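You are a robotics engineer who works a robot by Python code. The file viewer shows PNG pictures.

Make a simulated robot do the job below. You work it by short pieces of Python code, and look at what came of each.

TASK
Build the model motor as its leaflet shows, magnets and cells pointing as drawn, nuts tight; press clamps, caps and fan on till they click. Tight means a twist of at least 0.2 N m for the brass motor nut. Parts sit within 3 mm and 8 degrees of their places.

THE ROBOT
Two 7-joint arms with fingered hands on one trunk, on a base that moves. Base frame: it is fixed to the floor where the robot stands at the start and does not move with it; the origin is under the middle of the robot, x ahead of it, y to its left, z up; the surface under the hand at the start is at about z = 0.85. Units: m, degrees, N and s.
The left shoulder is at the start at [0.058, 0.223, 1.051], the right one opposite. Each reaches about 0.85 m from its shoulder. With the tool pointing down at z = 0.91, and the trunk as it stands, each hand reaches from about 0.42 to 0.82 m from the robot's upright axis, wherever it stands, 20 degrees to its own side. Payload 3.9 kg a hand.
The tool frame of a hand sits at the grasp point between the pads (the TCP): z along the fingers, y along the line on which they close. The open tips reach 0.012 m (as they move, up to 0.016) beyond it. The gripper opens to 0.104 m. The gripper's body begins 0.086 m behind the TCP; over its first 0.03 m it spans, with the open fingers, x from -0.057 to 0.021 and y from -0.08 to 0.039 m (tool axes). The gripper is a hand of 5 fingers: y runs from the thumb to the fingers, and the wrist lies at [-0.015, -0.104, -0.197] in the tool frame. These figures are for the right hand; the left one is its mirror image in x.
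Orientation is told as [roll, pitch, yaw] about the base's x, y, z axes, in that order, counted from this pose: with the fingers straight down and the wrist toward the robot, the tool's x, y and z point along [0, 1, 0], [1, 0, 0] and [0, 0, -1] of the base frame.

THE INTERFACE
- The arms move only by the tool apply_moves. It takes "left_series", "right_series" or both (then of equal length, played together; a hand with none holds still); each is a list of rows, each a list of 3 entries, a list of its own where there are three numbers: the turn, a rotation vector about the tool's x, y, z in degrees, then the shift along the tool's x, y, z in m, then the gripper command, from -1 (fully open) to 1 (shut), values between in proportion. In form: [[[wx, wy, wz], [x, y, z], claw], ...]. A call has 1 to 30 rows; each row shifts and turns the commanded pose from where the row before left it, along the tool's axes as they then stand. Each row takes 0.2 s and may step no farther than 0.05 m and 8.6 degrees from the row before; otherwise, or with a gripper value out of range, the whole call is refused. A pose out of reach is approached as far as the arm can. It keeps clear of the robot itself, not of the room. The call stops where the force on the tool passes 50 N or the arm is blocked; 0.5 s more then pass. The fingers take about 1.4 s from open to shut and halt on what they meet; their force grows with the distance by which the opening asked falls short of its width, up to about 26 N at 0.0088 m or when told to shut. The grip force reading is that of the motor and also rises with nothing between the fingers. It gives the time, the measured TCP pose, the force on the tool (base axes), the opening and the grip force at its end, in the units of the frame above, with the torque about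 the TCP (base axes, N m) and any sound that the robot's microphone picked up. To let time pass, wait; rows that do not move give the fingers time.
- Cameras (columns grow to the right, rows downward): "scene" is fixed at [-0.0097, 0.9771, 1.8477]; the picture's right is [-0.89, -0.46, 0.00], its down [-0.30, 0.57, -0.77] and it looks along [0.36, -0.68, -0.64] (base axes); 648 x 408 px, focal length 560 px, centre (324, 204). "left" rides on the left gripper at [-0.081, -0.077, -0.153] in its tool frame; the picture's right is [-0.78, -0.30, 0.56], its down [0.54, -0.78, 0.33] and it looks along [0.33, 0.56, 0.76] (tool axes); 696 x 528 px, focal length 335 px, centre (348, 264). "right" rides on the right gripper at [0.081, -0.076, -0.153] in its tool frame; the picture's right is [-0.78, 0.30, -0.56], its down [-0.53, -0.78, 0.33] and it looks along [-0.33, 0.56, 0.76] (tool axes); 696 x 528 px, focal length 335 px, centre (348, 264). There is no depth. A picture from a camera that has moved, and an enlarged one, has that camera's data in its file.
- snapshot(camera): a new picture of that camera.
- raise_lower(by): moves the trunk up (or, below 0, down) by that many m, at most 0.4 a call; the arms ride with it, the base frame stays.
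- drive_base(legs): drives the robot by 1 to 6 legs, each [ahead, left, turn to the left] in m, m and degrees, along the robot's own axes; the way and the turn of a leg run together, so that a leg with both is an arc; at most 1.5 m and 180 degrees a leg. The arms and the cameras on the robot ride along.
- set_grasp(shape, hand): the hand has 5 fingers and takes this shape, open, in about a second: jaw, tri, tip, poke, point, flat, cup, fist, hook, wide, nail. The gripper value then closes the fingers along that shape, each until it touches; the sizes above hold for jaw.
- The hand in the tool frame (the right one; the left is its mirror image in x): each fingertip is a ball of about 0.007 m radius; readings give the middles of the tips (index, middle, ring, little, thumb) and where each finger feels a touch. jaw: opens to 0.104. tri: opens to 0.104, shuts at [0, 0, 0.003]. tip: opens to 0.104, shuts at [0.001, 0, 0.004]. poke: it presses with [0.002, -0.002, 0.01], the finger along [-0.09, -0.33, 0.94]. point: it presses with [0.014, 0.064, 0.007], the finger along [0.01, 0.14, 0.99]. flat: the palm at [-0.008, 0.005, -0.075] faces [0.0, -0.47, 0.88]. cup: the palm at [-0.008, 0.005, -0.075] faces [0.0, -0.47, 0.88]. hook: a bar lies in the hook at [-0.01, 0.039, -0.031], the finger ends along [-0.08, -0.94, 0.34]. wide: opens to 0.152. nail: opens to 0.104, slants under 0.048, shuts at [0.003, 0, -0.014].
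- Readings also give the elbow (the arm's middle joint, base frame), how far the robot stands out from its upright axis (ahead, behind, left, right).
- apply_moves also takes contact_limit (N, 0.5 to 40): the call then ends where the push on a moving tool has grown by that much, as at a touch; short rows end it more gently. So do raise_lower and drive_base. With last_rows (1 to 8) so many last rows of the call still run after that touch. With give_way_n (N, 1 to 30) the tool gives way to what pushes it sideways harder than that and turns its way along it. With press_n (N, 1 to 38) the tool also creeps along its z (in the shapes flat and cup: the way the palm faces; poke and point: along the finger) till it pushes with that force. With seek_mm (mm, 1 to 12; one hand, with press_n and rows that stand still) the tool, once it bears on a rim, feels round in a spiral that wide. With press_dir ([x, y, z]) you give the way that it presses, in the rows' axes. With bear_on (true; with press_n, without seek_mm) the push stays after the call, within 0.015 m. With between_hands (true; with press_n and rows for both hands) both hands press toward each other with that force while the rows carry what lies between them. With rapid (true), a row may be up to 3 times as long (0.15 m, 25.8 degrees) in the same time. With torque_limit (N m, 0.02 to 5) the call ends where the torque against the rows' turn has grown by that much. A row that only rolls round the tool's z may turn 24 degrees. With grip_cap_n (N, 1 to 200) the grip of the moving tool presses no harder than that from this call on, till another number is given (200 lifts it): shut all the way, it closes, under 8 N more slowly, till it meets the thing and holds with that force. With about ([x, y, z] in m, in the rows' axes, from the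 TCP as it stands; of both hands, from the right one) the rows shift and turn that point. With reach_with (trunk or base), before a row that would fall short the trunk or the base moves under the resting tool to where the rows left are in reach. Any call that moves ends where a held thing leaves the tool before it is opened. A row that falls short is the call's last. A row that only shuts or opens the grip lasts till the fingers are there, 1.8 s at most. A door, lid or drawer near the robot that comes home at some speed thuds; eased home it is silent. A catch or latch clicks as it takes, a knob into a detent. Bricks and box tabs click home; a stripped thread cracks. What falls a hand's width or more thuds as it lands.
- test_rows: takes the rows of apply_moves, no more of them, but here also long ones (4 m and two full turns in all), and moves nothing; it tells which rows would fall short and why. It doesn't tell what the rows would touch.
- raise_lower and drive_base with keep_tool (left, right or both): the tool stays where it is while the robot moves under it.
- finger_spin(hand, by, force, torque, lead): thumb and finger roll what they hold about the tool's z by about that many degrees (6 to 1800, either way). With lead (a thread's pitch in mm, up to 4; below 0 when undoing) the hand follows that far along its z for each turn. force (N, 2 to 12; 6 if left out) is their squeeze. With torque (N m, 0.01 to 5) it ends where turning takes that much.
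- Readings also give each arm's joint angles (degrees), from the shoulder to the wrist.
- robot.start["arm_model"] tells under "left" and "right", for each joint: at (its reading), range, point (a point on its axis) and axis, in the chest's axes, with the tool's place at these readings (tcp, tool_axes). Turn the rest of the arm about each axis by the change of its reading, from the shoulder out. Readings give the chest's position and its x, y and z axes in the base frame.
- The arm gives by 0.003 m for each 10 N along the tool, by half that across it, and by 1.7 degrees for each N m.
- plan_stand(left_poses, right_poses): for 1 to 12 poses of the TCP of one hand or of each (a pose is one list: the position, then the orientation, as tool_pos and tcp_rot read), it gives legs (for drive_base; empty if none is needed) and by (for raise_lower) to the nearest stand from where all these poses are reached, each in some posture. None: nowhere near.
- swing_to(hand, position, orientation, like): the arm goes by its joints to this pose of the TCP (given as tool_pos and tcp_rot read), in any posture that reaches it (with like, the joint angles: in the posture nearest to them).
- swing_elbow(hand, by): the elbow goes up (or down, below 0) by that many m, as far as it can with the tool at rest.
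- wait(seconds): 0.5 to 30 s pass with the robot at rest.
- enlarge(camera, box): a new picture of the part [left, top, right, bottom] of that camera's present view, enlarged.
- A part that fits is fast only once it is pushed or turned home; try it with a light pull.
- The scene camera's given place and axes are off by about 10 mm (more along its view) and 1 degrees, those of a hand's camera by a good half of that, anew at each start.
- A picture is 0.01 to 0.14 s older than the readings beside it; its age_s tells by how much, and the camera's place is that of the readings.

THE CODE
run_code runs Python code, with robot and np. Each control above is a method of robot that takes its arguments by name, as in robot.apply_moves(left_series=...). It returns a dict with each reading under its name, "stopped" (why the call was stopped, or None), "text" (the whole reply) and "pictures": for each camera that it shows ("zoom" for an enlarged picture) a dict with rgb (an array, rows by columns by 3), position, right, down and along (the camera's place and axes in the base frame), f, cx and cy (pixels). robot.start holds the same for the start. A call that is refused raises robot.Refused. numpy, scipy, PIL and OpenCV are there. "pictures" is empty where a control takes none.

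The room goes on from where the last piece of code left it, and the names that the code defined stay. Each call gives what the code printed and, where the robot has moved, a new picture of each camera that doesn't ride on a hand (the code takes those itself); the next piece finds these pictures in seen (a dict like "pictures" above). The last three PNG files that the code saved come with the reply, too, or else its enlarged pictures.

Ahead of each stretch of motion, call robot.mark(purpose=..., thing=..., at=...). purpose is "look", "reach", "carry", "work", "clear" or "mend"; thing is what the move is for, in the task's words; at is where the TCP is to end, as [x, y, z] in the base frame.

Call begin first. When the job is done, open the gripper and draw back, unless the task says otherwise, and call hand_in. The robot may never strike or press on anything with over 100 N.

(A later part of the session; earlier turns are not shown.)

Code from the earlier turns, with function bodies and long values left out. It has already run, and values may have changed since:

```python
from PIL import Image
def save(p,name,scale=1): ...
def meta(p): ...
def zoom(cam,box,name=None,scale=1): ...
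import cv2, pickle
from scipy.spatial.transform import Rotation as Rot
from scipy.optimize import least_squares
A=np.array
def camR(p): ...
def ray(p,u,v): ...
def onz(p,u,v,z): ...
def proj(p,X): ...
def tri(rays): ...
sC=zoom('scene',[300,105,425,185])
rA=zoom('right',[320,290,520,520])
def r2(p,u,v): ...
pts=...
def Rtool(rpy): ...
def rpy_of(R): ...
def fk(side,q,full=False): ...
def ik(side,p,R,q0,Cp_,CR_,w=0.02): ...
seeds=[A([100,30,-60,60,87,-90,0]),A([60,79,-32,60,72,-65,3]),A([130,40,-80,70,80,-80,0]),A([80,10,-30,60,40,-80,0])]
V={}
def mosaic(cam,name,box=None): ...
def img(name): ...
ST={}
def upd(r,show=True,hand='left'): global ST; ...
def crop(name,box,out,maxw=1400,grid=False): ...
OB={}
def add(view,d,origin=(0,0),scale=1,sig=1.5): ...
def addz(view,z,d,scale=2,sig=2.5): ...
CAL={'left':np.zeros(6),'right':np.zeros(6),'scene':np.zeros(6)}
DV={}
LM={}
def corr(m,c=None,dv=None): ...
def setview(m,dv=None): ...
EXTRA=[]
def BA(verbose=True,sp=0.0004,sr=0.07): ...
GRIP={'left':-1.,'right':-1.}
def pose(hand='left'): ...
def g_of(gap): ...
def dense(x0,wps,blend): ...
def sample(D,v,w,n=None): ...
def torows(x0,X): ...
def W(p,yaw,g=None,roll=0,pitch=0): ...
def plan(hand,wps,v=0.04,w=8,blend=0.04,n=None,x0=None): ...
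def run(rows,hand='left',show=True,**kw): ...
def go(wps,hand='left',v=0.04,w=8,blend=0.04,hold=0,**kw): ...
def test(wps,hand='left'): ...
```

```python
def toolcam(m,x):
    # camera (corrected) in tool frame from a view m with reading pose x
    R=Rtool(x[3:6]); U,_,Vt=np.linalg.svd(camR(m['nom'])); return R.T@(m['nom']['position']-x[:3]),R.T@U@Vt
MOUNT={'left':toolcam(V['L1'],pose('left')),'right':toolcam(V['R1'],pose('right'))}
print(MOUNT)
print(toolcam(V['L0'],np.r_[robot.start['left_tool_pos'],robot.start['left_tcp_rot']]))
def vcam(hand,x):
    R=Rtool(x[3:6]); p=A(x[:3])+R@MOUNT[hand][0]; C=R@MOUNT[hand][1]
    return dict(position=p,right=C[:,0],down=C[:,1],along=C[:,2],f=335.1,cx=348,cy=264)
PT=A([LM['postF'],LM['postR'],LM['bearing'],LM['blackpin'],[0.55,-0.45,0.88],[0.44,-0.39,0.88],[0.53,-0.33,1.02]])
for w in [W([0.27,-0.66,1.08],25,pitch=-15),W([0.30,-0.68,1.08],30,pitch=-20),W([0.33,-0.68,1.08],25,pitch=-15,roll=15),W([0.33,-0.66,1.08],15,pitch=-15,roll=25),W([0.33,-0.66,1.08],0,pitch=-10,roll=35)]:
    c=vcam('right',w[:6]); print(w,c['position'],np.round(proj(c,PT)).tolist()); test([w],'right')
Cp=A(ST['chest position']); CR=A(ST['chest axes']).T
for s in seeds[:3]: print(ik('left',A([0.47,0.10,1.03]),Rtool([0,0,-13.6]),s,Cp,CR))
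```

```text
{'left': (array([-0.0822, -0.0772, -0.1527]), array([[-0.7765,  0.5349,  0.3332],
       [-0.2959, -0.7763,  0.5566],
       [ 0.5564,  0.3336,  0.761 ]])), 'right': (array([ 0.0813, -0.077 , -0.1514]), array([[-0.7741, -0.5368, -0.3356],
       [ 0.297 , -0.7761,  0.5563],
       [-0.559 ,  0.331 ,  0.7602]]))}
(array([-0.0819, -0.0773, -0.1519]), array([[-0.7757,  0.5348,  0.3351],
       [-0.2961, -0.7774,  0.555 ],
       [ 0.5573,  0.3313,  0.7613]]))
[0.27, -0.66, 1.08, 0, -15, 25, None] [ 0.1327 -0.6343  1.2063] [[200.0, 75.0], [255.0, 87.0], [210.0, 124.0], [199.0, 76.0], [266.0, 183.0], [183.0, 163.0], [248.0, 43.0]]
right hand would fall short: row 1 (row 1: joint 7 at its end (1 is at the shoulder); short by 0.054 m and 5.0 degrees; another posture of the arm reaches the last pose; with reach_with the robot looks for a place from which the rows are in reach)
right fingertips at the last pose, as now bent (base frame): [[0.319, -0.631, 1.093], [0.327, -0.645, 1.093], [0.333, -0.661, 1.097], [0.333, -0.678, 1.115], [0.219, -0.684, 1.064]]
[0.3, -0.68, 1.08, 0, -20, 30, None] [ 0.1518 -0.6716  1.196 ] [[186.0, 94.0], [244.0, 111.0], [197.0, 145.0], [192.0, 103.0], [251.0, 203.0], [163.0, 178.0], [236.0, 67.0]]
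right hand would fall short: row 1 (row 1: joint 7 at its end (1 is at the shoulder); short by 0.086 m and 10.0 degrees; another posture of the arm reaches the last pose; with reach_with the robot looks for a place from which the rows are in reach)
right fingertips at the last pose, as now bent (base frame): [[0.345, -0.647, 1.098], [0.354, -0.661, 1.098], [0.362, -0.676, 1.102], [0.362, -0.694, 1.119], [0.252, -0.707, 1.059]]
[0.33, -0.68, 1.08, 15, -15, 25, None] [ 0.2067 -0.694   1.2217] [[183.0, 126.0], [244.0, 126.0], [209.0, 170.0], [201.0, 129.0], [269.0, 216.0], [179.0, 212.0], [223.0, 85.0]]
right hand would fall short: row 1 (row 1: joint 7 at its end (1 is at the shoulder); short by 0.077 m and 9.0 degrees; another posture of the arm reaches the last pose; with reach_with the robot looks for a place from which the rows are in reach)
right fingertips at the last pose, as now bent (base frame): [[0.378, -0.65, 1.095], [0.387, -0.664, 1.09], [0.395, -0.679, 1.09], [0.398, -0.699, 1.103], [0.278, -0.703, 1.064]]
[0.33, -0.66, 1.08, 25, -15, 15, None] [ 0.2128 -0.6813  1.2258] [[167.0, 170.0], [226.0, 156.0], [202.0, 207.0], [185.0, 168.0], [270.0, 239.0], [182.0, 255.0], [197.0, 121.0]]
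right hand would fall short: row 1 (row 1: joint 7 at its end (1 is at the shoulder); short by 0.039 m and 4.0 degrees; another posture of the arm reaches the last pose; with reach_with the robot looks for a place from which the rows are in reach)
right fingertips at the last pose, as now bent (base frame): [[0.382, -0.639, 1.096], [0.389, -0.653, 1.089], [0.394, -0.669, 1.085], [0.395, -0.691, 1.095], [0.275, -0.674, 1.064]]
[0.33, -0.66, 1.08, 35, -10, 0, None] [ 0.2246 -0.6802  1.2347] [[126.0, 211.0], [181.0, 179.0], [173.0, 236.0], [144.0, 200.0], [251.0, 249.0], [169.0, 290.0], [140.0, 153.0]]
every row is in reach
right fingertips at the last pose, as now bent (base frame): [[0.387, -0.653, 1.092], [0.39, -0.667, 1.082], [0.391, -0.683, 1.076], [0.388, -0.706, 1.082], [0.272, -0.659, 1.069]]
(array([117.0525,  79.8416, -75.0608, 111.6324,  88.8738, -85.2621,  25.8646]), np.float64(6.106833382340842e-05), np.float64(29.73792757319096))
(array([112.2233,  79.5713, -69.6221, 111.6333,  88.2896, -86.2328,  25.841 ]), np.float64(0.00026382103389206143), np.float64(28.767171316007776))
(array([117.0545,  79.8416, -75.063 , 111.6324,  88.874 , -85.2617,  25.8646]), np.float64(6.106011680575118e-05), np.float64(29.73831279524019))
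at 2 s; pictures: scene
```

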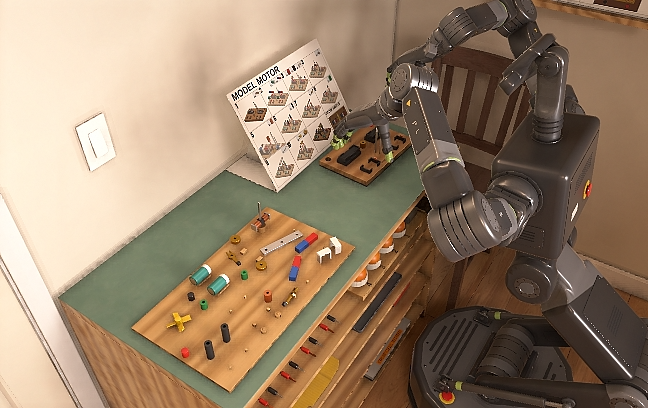

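```python
for w in [W([0.42,-0.66,1.0],0,pitch=-10,roll=48),W([0.45,-0.65,1.0],-5,pitch=-5,roll=55),W([0.40,-0.64,0.98],-5,pitch=-10,roll=55),W([0.47,-0.64,1.0],-10,pitch=0,roll=60)]:
    c=vcam('right',w[:6]); print(w,c['position'],np.round(proj(c,PT)).tolist()); print(robot.test_rows(right_series=torows(np.r_[pose('right'),0],A([w[:6]+[0]])))['text'].split('\n')[0])
```

```text
[0.42, -0.66, 1.0, 48, -10, 0, None] [ 0.3161 -0.7181  1.1459] [[85.0, 249.0], [155.0, 205.0], [157.0, 272.0], [138.0, 238.0], [241.0, 275.0], [142.0, 337.0], [93.0, 180.0]]
right hand would fall short: row 1 (row 1: joint 7 at its end (1 is at the shoulder); short by 0.03 m and 5.0 degrees; another posture of the arm reaches the last pose; with reach_with the robot looks for a place from which the rows are in reach)
[0.45, -0.65, 1.0, 55, -5, -5, None] [ 0.3536 -0.7192  1.1462] [[80.0, 307.0], [144.0, 248.0], [160.0, 315.0], [137.0, 280.0], [244.0, 306.0], [152.0, 388.0], [74.0, 236.0]]
every row is in reach
[0.4, -0.64, 0.98, 55, -10, -5, None] [ 0.2912 -0.7082  1.1178] [[107.0, 264.0], [170.0, 217.0], [178.0, 284.0], [155.0, 258.0], [261.0, 276.0], [170.0, 345.0], [109.0, 196.0]]
right hand would fall short: row 1 (row 1: joint 1, 3, 7 at its end (1 is at the shoulder); short by 0.012 m and 2.0 degrees; another posture of the arm reaches the last pose; with reach_with the robot looks for a place from which the rows are in reach)
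[0.47, -0.64, 1.0, 60, 0, -10, None] [ 0.3785 -0.7157  1.1462] [[82.0, 360.0], [139.0, 286.0], [166.0, 351.0], [139.0, 317.0], [250.0, 331.0], [169.0, 431.0], [63.0, 287.0]]
every row is in reach
at 2 s; pictures: scene
```

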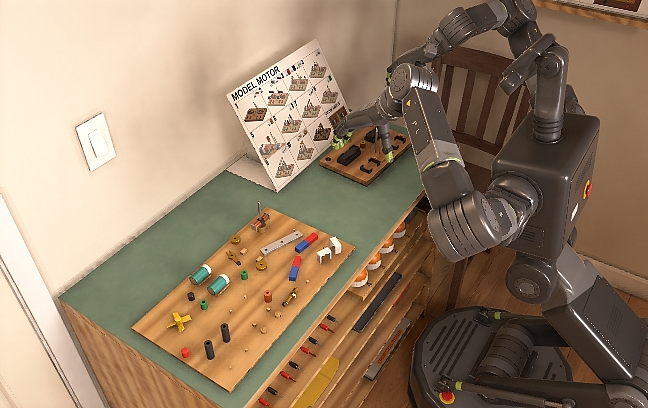

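```python
robot.mark(purpose='clear',thing='motor base',at=[0.45,-0.65,1.0])
go([W([0.45,-0.65,1.0],-5,pitch=-5,roll=55)],'right',v=0.045)
robot.mark(purpose='reach',thing='magnet',at=[0.483,0.104,0.87])
r=upd(robot.swing_to(hand='left',position=[0.475,0.10,1.01],orientation=[0,0,-13.6],like=[95,70,-72,110,80,-70,20]))
r=upd(robot.set_grasp(shape='tri',hand='left')); print(r['left_fingertips'],r['left_elbow'],r['chest position'],r['right_tool_pos'])
p=robot.snapshot(camera='left')['pictures']['left']; save(p,'l.png')
p=robot.snapshot(camera='right')['pictures']['right']; save(p,'r.png')
```

```text
t=5.7 stop=None pos=[0.4509, -0.65, 1.0017] rot=[54.8, -4.9, -4.8] F=[0.5, -0.6, -0.4] T=[0.01, 0.0, 0.01] gap=0.1035 grip=0.1 q=[70.0, 81.3, -48.0, 87.0, -45.5, 56.5, -171.5]
   > right joints allow a turn about the tool's z of: [130.0, 0.0]
t=9.9 stop=None pos=[0.4744, 0.1012, 1.0102] rot=[-0.2, 0.1, -13.4] F=[0.9, 0.2, -0.5] T=[-0.02, 0.01, -0.03] gap=0.1035 grip=0.1 q=[102.6, 80.3, -62.1, 112.9, 86.4, -84.8, 25.9]
t=10.8 stop=None pos=[0.4744, 0.1011, 1.0102] rot=[-0.2, 0.1, -13.4] F=[-0.7, 0.4, 0.1] T=[0.0, 0.05, -0.01] gap=0.1024 grip=0.1 q=[102.6, 80.3, -62.1, 112.9, 86.4, -84.8, 25.9]
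[[-0.0079, 0.0581, 0.0034], [0.0091, 0.0593, 0.0038], [0.025, -0.0081, -0.0515], [0.0364, -0.0088, -0.0556], [-0.0007, -0.0594, 0.0026]] [0.1694, 0.3045, 1.0626] [-0.0061, -0.2198, 1.0557] [0.4498, -0.6499, 1.0018]
at 11 s; pictures: scene, l.png, r.png
```

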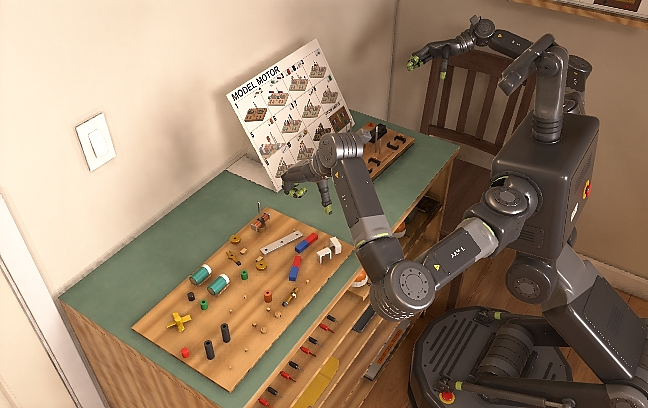

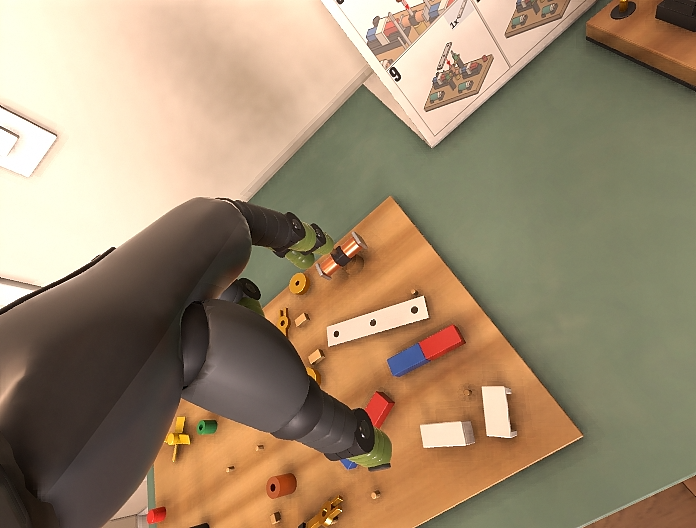

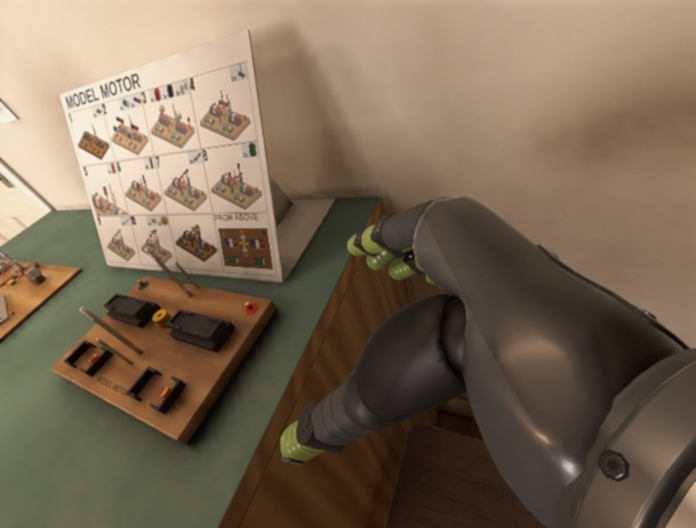

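```python
def shot(cam,name,box=None):
    m=mosaic(cam,name,box); m['x']=pose(cam) if cam!='scene' else None; m['tips']=A(ST[cam+'_fingertips']) if cam!='scene' else None; setview(m); return m
shot('left','L2',[116,0,696,528]); shot('right','R2',[0,176,348,528])
def ortho(name,c,half,res=0.0001,yaw=0):
    # top view on the plane z=c[2]; image up = +x', right = -y'
    m=V[name]; hx,hy=(half,half) if np.isscalar(half) else half
    nx,ny=int(round(2*hx/res)),int(round(2*hy/res)); ex=A([np.cos(np.radians(yaw)),np.sin(np.radians(yaw)),0]); ey=A([-ex[1],ex[0],0])
    P=lambda u,v: A(c)+ex*(hx-v*res)+ey*(hy-u*res)
    src=np.float32([[0,0],[ny,0],[ny,nx],[0,nx]]); dst=np.float32(proj(m,A([P(*s) for s in src])))
    H=cv2.getPerspectiveTransform(src,dst)
    return cv2.warpPerspective(np.ascontiguousarray(img(name)),H,(ny,nx),flags=cv2.INTER_CUBIC|cv2.WARP_INVERSE_MAP),P
def sheet(name,keys,out='a.png',r=50,cols=7,sc=2,pts=None):
    tl=[]
    for k in keys:
        X=LM[k] if pts is None else pts[k]
        u,v=proj(V[name],X)[0]; u0,v0=int(round(u))-r,int(round(v))-r
        if u0<0 or v0<0 or u0+2*r>img(name).shape[1] or v0+2*r>img(name).shape[0]: continue
        t=cv2.resize(np.ascontiguousarray(img(name)[v0:v0+2*r,u0:u0+2*r]),None,fx=sc,fy=sc,interpolation=cv2.INTER_CUBIC)
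        cv2.drawMarker(t,(int((u-u0+.5)*sc),int((v-v0+.5)*sc)),(0,255,255),cv2.MARKER_CROSS,10,1)
        if (name,k) in OB: o=OB[(name,k)]; cv2.circle(t,(int((o[0]-u0+.5)*sc),int((o[1]-v0+.5)*sc)),3,(255,0,255),1)
        cv2.putText(t,k,(2,14),0,0.5,(255,255,0),1); tl.append(t)
    while len(tl)%cols: tl.append(np.zeros_like(tl[0]))
    Image.fromarray(np.vstack([np.hstack(tl[i:i+cols]) for i in range(0,len(tl),cols)])).save(out)
crop('L2',[1700,1100,3600,2800],'a.png',1900)
crop('R2',[280,1450,1780,2750],'b.png',1500)
crop('L2',[3400,0,4176,600],'c.png',776)
print(toolcam(V['L2'],pose('left')))
```

```text
a.png origin [1700, 1100] scale 1.0
b.png origin [280, 1450] scale 1.0
c.png origin [3400, 0] scale 1.0
(array([-0.0828, -0.0767, -0.1527]), array([[-0.7757,  0.5354,  0.334 ],
       [-0.296 , -0.7762,  0.5567],
       [ 0.5573,  0.333 ,  0.7606]]))
at 11 s; pictures: a.png, b.png, c.png
```

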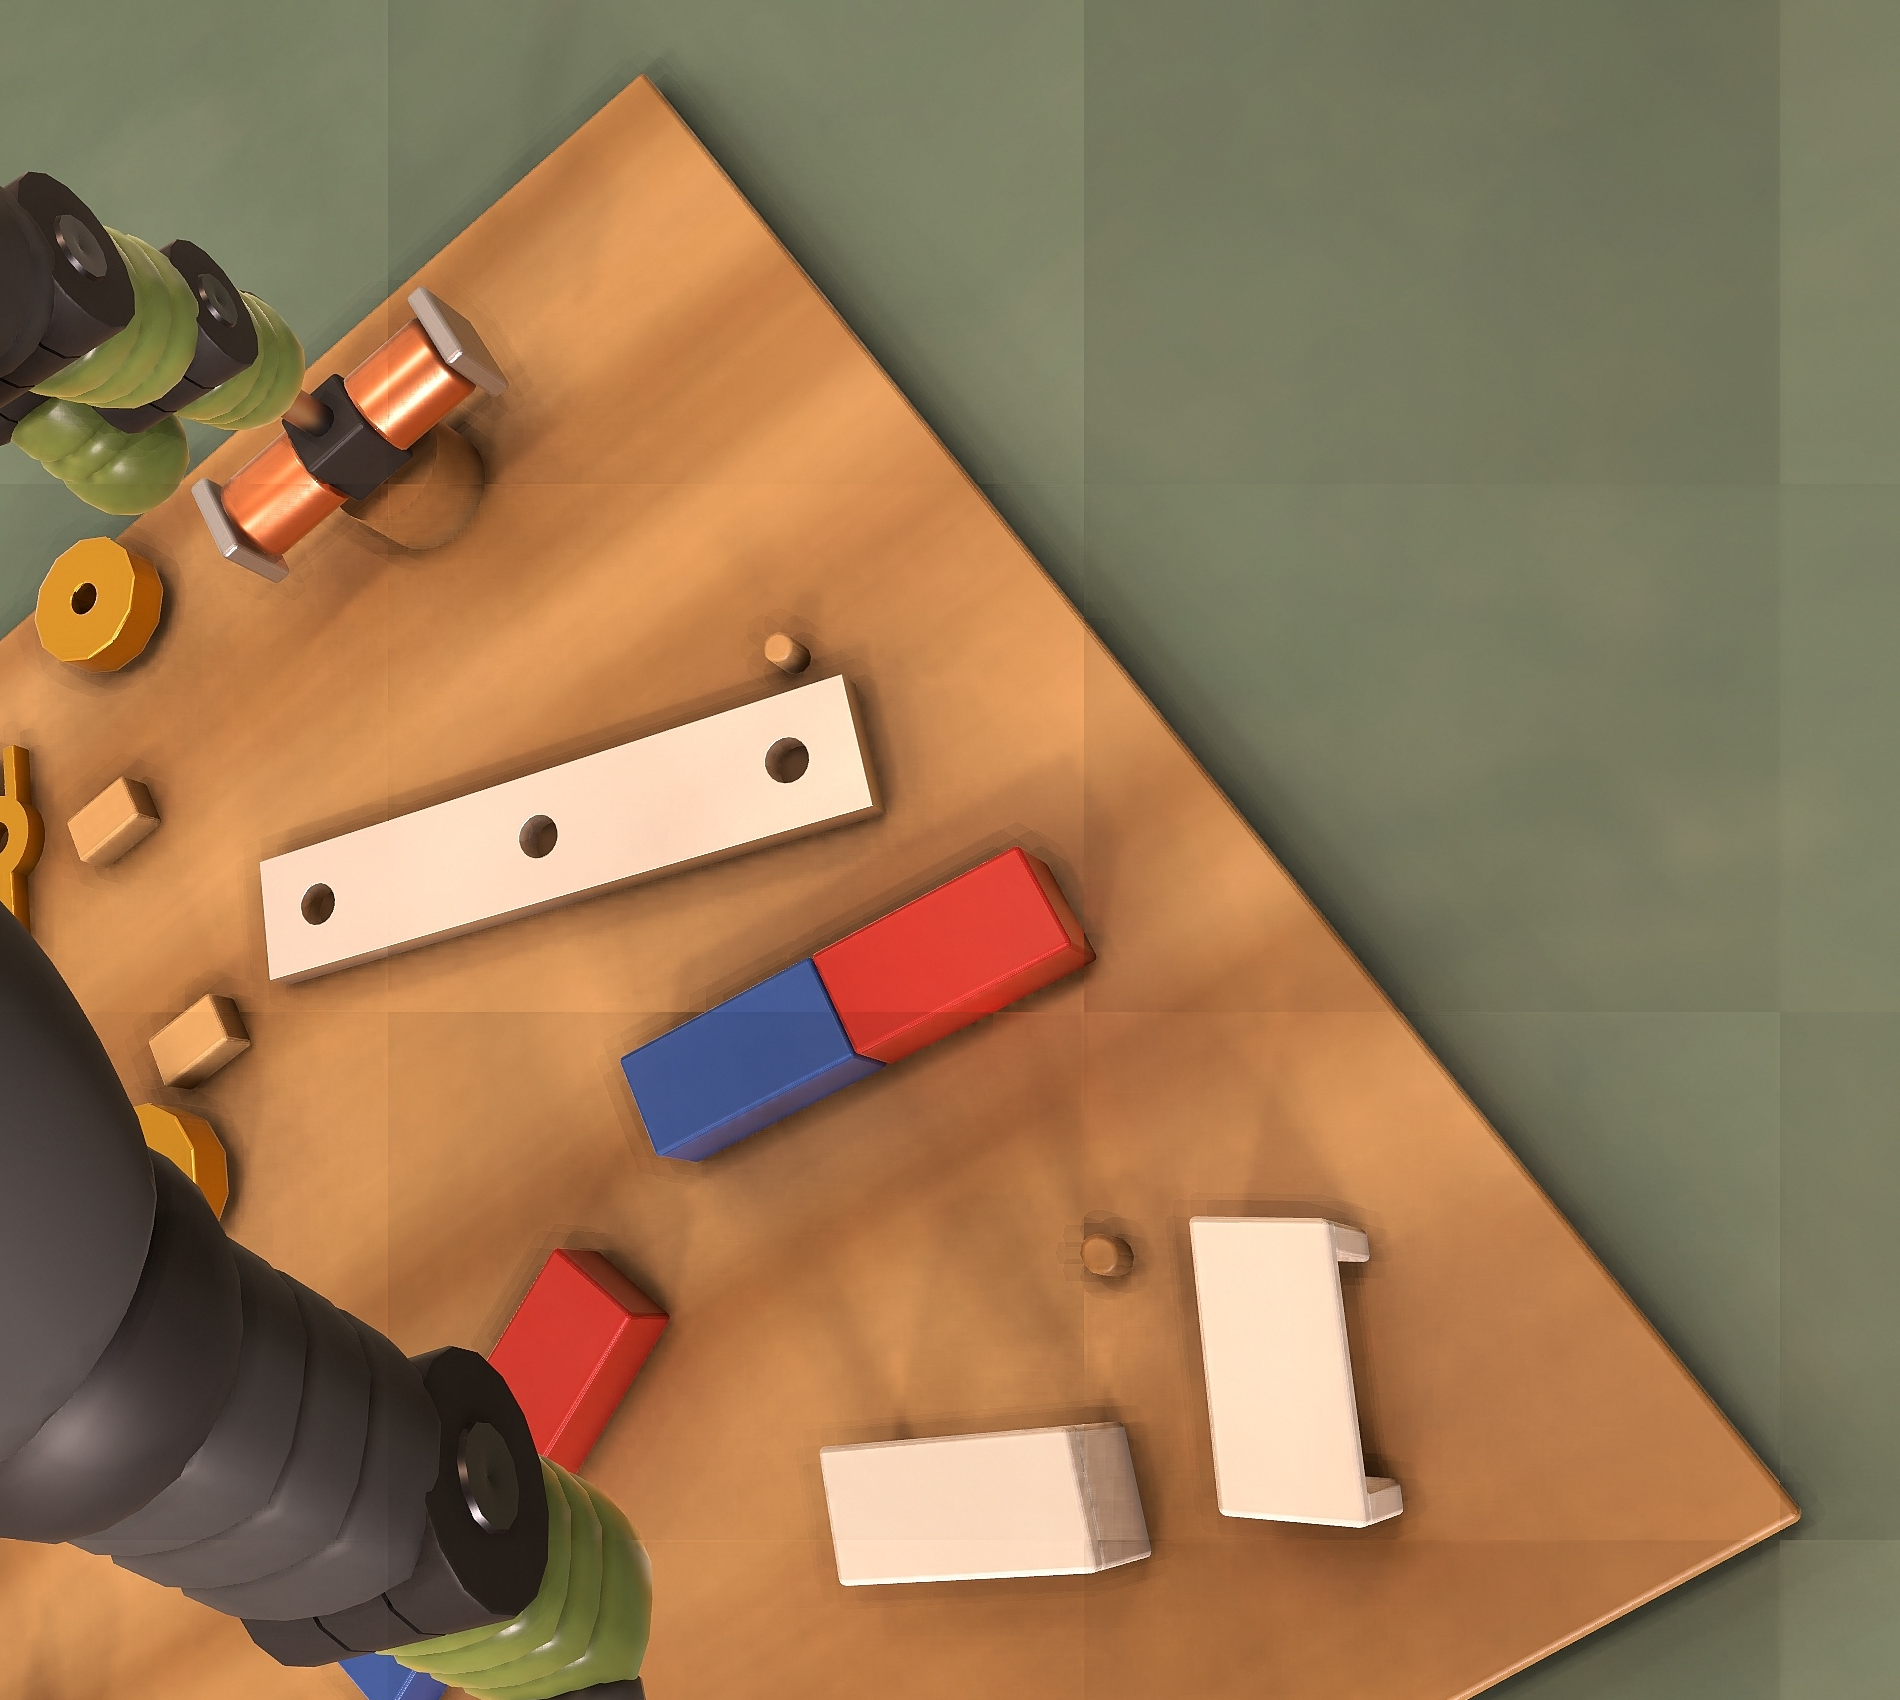

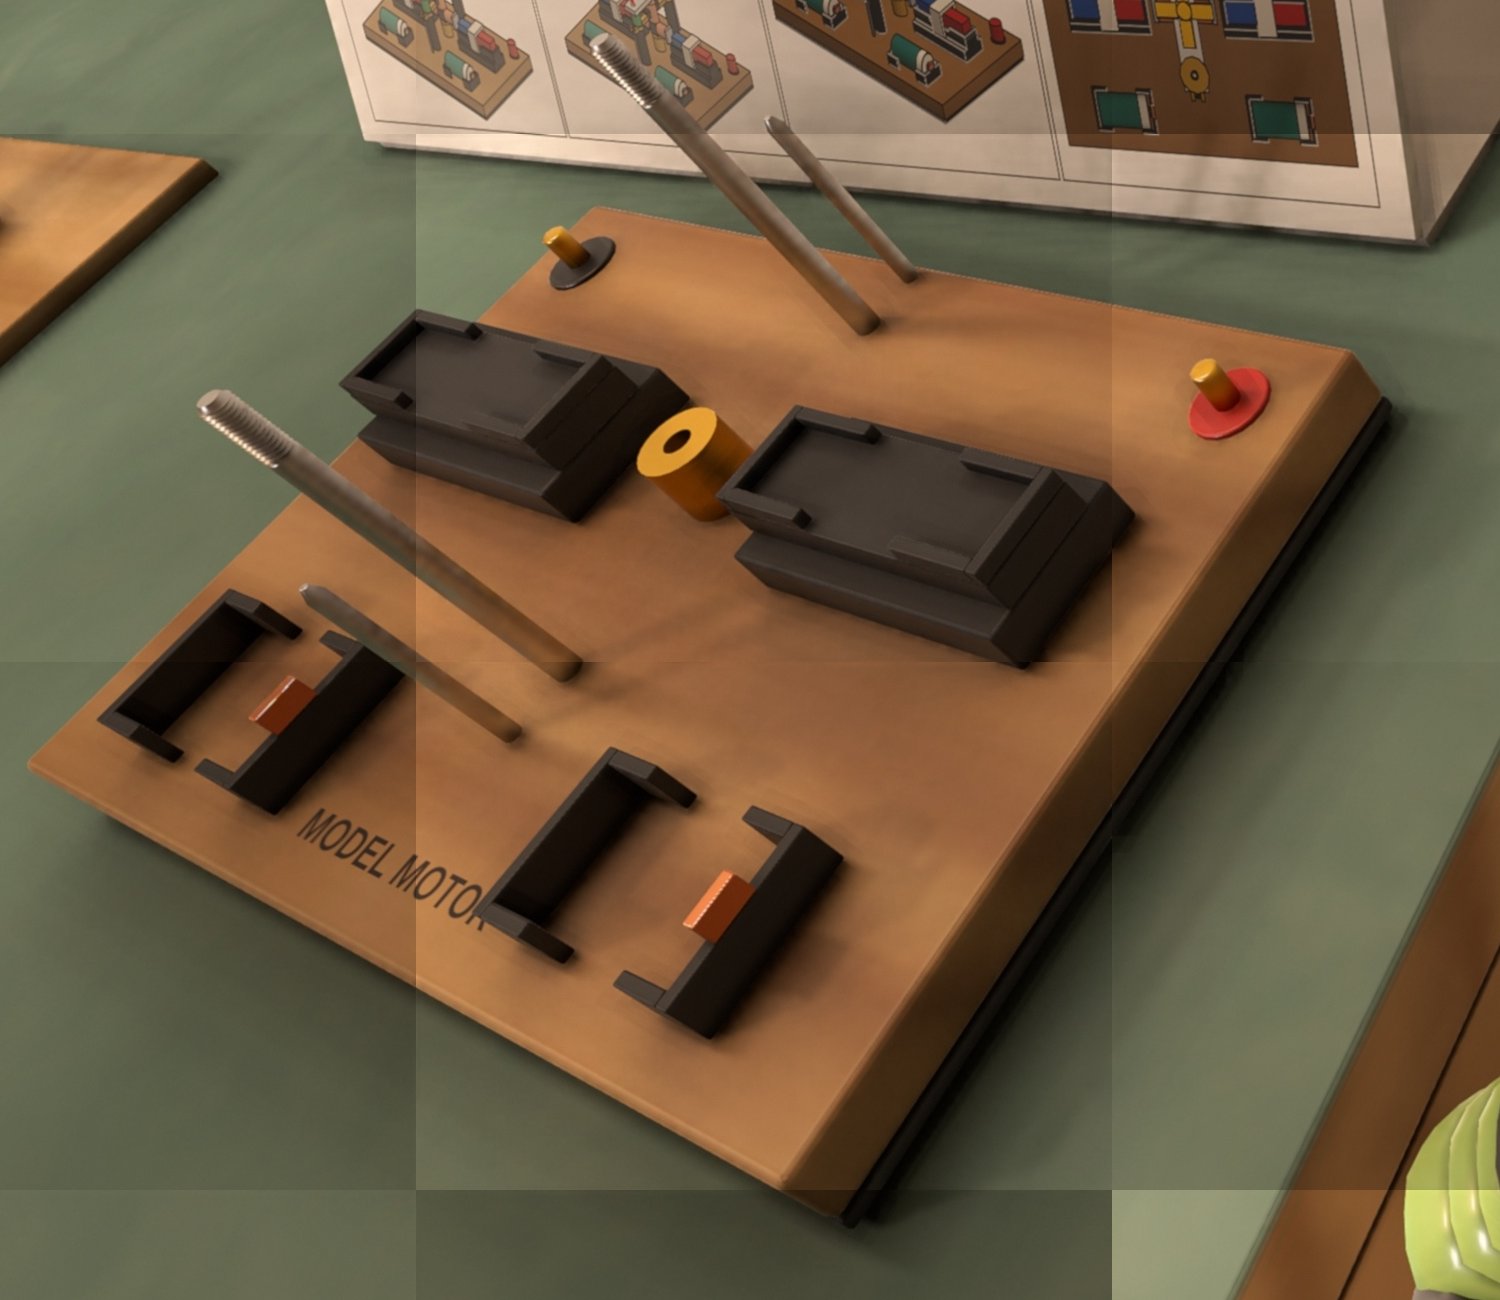

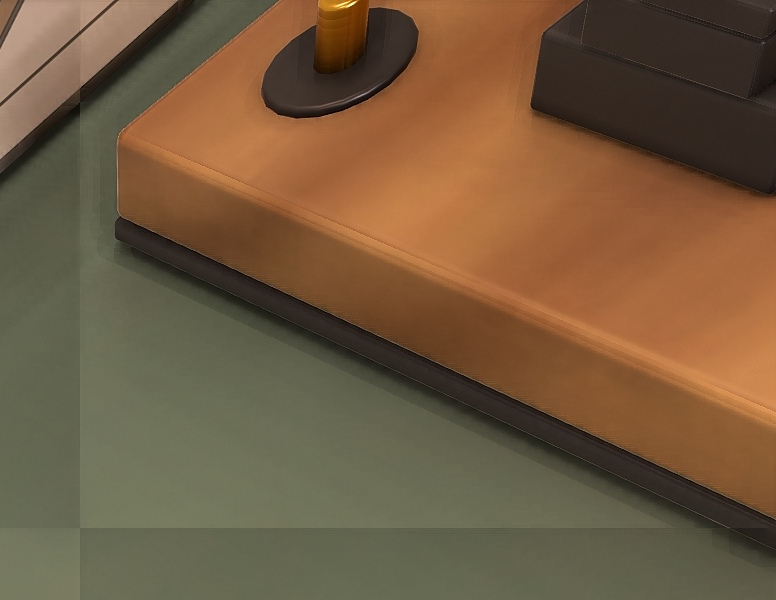

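```python
add('L2',dict(nut1=(84,598),pL=(318,904),pM=(538,836),pR=(787,760),pc1=(260,862),pc2=(843,675),pc3=(872,805),pc4=(270,980),m1a=(620,1059),m1b=(1017,847),m1c=(1072,945),m1d=(657,1155),m2b=(556,1249),m2c=(630,1316),cAa=(1189,1217),cAb=(1328,1219),cAc=(1365,1526),cAd=(1220,1514),cBa=(820,1447),cBb=(1067,1429),cBc=(1094,1573),cBd=(840,1585),trayBR=(641,74)),(1700,1100))
add('L2',dict(bBL=(119,134)),(3400,0),sig=3)
add('R2',dict(postR=(600,42),pinR=(770,121),postF=(212,402),pinF=(304,589),blackpin=(554,236),redpin=(1205,369),bearing=(677,441),bBL=(595,207),bBR=(1349,351),bFL=(28,765),mhL1=(417,310),mhL2=(600,354),mhL3=(524,437),mhL4=(340,384),hL1=(229,590),hL2=(97,719),hL4=(236,787),tabL=(272,699),tabR=(707,898),
 mhR1=(797,406),mhR2=(1054,468),mhR3=(975,573),mhR4=(716,496),hR1=(611,747),hR2=(477,915),hR3=(798,823),hR4=(665,1009)),(280,1450))
add('R1',dict(mhR1=(1186,628),mhR2=(1458,820),mhR3=(1424,903),mhR4=(1136,716),hR1=(1059,940),hR2=(976,1087),hR3=(1282,1082),hR4=(1218,1229)),(660,1020),sig=3)
BA()
B0=(LM['postF']+LM['postR'])/2
BY=np.degrees(np.arctan2(*(LM['postR']-LM['postF'])[[1,0]])); print(B0,BY)
def toB(X): return Rot.from_euler('z',-BY,degrees=True).apply(A(X)-[B0[0],B0[1],0])
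def frB(X): return Rot.from_euler('z',BY,degrees=True).apply(A(X,float))+[B0[0],B0[1],0]
for k in sorted(LM):
    if LM[k][1]<-0.1: print(k,LM[k],np.round(toB(LM[k])*1e3,1))
def overlay_tips(name,box,out):
    m=V[name]; x=m['x']; R=Rtool(x[3:6]); im=img(name).copy()
    for t in m['tips'][[0,1,4]]:
        X=x[:3]+R@t; d=X-m['position']; d/=np.linalg.norm(d); a=np.cross(d,[0,0,1]); a/=np.linalg.norm(a); b=np.cross(d,a)
        c=proj(m,A([X+0.007*(a*np.cos(s)+b*np.sin(s)) for s in np.linspace(0,6.283,60)]))
        cv2.polylines(im,[np.int32(c)],True,(255,0,255),1)
    Image.fromarray(im[box[1]:box[3],box[0]:box[2]]).save(out)
overlay_tips('L2',[1500,1250,2600,2950],'a.png')
for k in ['m1a','m1b','m1c','m1d','pc1','pc3']: print(k,LM[k])
```

```text
left mm [ 5.31 -2.06  1.  ] deg [ 0.033  0.012 -0.035] sd [2.19 2.28 2.05] [0.134 0.135 0.111]
right mm [ 7.31  1.52 -1.51] deg [ 0.208 -0.122  0.216] sd [1.95 2.61 1.96] [0.107 0.134 0.122]
scene mm [ 8.94 -1.69  1.15] deg [-0.566  0.237  0.692] sd [5.44 6.63 5.47] [0.238 0.19  0.221]
L0 37 rms 0.74 dv [-0.06 -0.06  0.25] [-0.02 -0.06 -0.04] []
L1 40 rms 1.23 dv [-0.06  0.16  0.07] [-0.    0.05  0.07] []
L2 24 rms 1.1 dv [ 0.12 -0.14 -0.36] [ 0.03 -0.   -0.03] []
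R0 31 rms 1.48 dv [ 0.14 -0.05 -0.31] [0.03 0.01 0.01] [('postF', 4.3)]
R1 28 rms 1.72 dv [-0.2   0.1   0.43] [ 0.02 -0.02 -0.01] [('mhR4', 5.1)]
R2 27 rms 1.14 dv [ 0.08  0.02 -0.07] [-0.05  0.   -0.01] []
S0 24 rms 0.97 dv [-0. -0.  0.] [ 0. -0. -0.] []
[ 0.5257 -0.3389  0.9639] -9.436992090799883
bBL [ 0.6117 -0.217   0.8727] [ 64.8 134.3 872.7]
bBR [ 0.5663 -0.4821  0.8728] [  63.5 -134.6  872.8]
bFL [ 0.4456 -0.1887  0.8723] [-103.7  135.1  872.3]
bearing [ 0.5261 -0.3388  0.8902] [  0.3   0.2 890.2]
blackpin [ 0.5907 -0.2331  0.8849] [ 46.8 115.  884.9]
hL1 [ 0.4854 -0.2284  0.885 ] [-57.9 102.4 885. ]
hL2 [ 0.4529 -0.2228  0.885 ] [-90.9 102.6 885. ]
hL3 [ 0.476  -0.2855  0.8845] [-57.8  44.5 884.5]
hL4 [ 0.4433 -0.2798  0.8838] [-91.   44.8 883.8]
hR1 [ 0.4608 -0.3728  0.8847] [-58.5 -44.1 884.7]
hR2 [ 0.4282 -0.3663  0.883 ] [-91.7 -43.1 883. ]
hR3 [ 0.4511 -0.4291  0.8856] [ -58.8 -101.2  885.6]
hR4 [ 0.4186 -0.4236  0.8843] [ -91.7 -101.1  884.3]
mhL1 [ 0.556  -0.2308  0.8971] [ 12.1 111.6 897.1]
mhL2 [ 0.543  -0.3065  0.8973] [ 11.7  34.8 897.3]
mhL3 [ 0.5205 -0.3028  0.8967] [-11.   34.7 896.7]
mhL4 [ 0.5328 -0.2269  0.8966] [-11.4 111.6 896.6]
mhR1 [ 0.5315 -0.3747  0.8964] [ 11.6 -34.4 896.4]
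mhR2 [ 0.5188 -0.4511  0.8968] [  11.5 -111.8  896.8]
mhR3 [ 0.4959 -0.4469  0.8965] [ -11.7 -111.5  896.5]
mhR4 [ 0.5089 -0.3702  0.8962] [-11.5 -33.6 896.2]
pinF [ 0.4656 -0.3285  0.9268] [-61.    0.4 926.8]
pinR [ 0.5861 -0.3494  0.9267] [ 61.3  -0.5 926.7]
postF [ 0.4804 -0.3314  0.9638] [-46.    0.  963.8]
postR [ 0.5711 -0.3464  0.9639] [ 46.    0.  963.9]
redpin [ 0.5526 -0.46    0.8841] [  46.3 -115.   884.1]
tabL [ 0.4597 -0.2811  0.8908] [-74.6  46.2 890.8]
tabR [ 0.435  -0.4251  0.8906] [-75.4 -99.9 890.6]
m1a [0.4996 0.1314 0.8732]
m1b [0.4831 0.0638 0.8732]
m1c [0.468  0.0673 0.8734]
m1d [0.4842 0.1346 0.874 ]
pc1 [0.5771 0.1708 0.8662]
pc3 [0.5055 0.077  0.8656]
at 11 s; pictures: a.png
```

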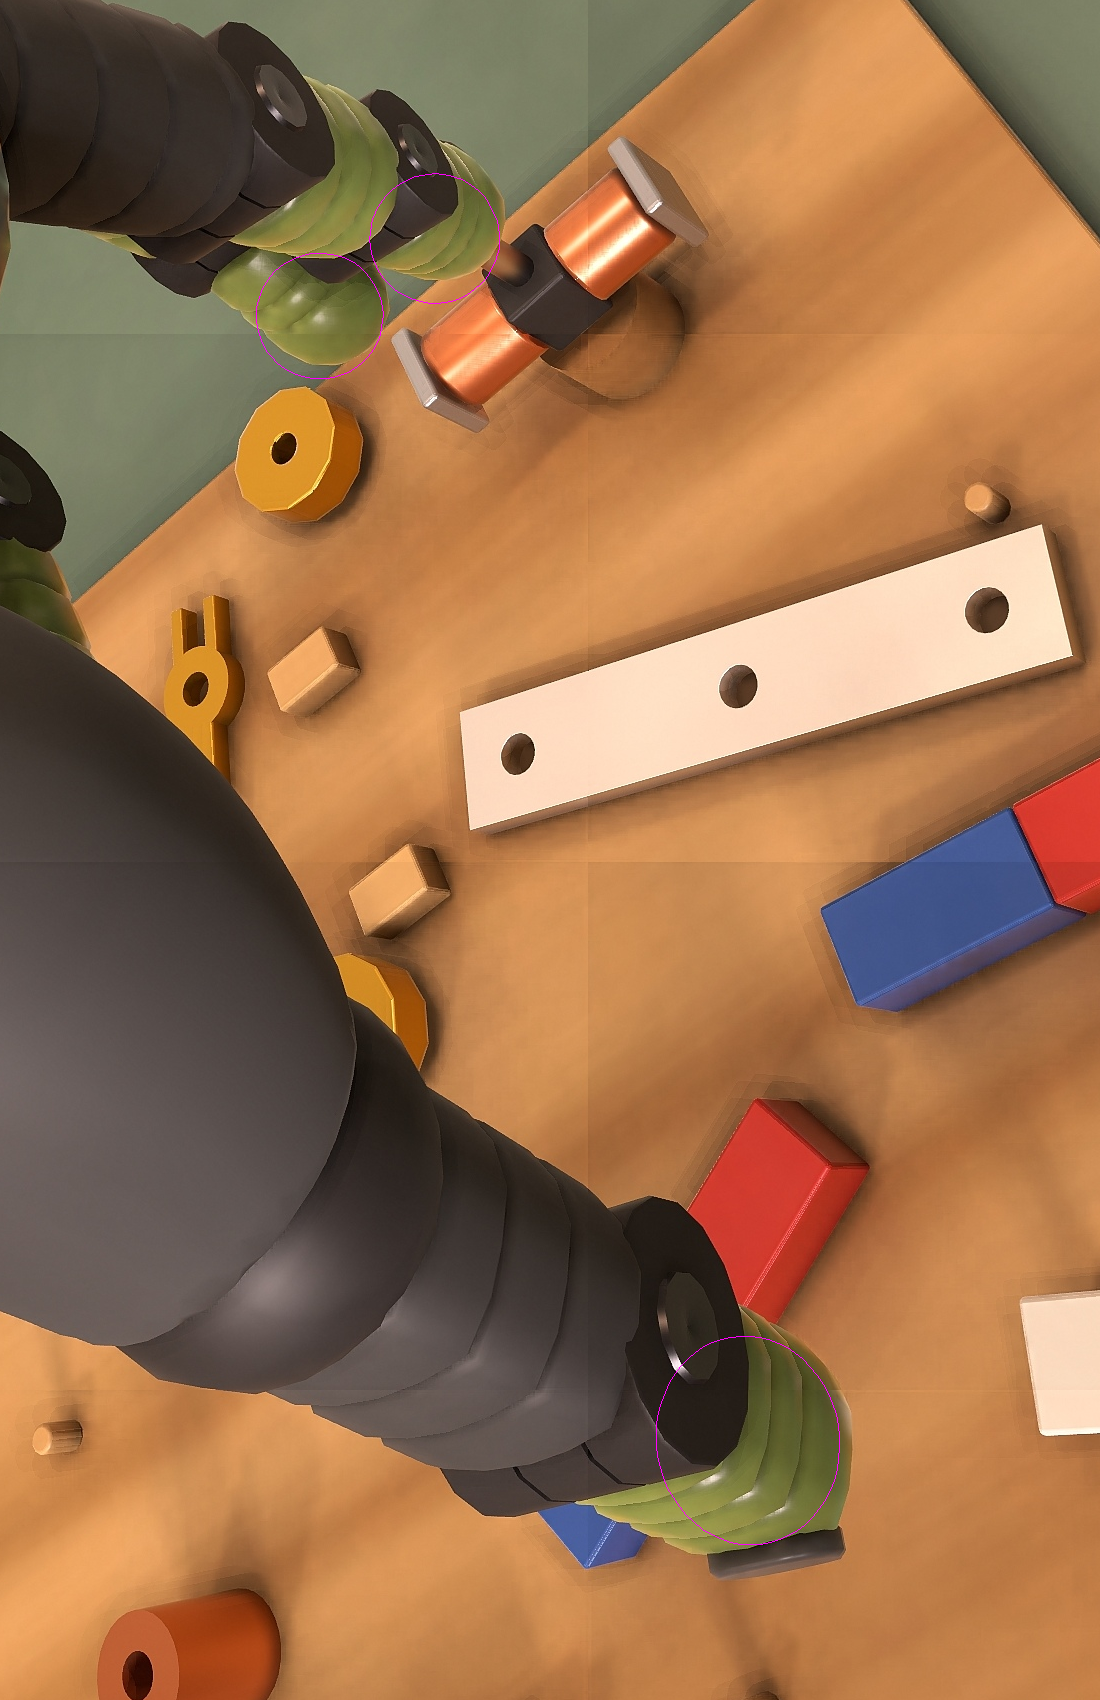

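```python
def cen(*ks): return np.mean([LM[k] for k in ks],0)
def ang(v): return float(np.degrees(np.arctan2(v[1],v[0])))
c=cen('m1a','m1b','m1c','m1d'); yaw=ang(cen('m1a','m1d')-cen('m1b','m1c'))-90; print(c,yaw)
go([W([c[0],c[1],0.94],yaw,g_of(0.032)),W([c[0],c[1],0.897],yaw,g_of(0.030))],hold=1)
print(ST['left_fingertips'],ST['left_elbow'])
shot('left','L3',[232,176,696,528])
print(toolcam(V['L3'],pose('left')))
overlay_tips('L3',[1400,1100,3400,2900],'a.png')
```

```text
[0.4837 0.0993 0.8734] -13.625401503004781
t=13.0 stop=None pos=[0.4842, 0.0995, 0.8966] rot=[0.1, -0.2, -13.7] F=[0.5, 0.5, -0.1] T=[-0.02, 0.02, 0.03] gap=0.0301 grip=0.1 q=[88.3, 85.5, -69.3, 118.4, 76.4, -65.4, 28.7]
   > left joints allow a turn about the tool's z of: [190.0, -150.0]
[[-0.0091, 0.0207, 0.0031], [0.0084, 0.0222, 0.0024], [0.0256, -0.0064, -0.0558], [0.036, -0.0079, -0.0614], [0.0002, -0.0219, 0.0031]] [0.1431, 0.3144, 1.0468]
(array([-0.0823, -0.0774, -0.1527]), array([[-0.7749,  0.535 ,  0.3365],
       [-0.2952, -0.7771,  0.5558],
       [ 0.5588,  0.3313,  0.7602]]))
at 13 s; pictures: scene, a.png
```

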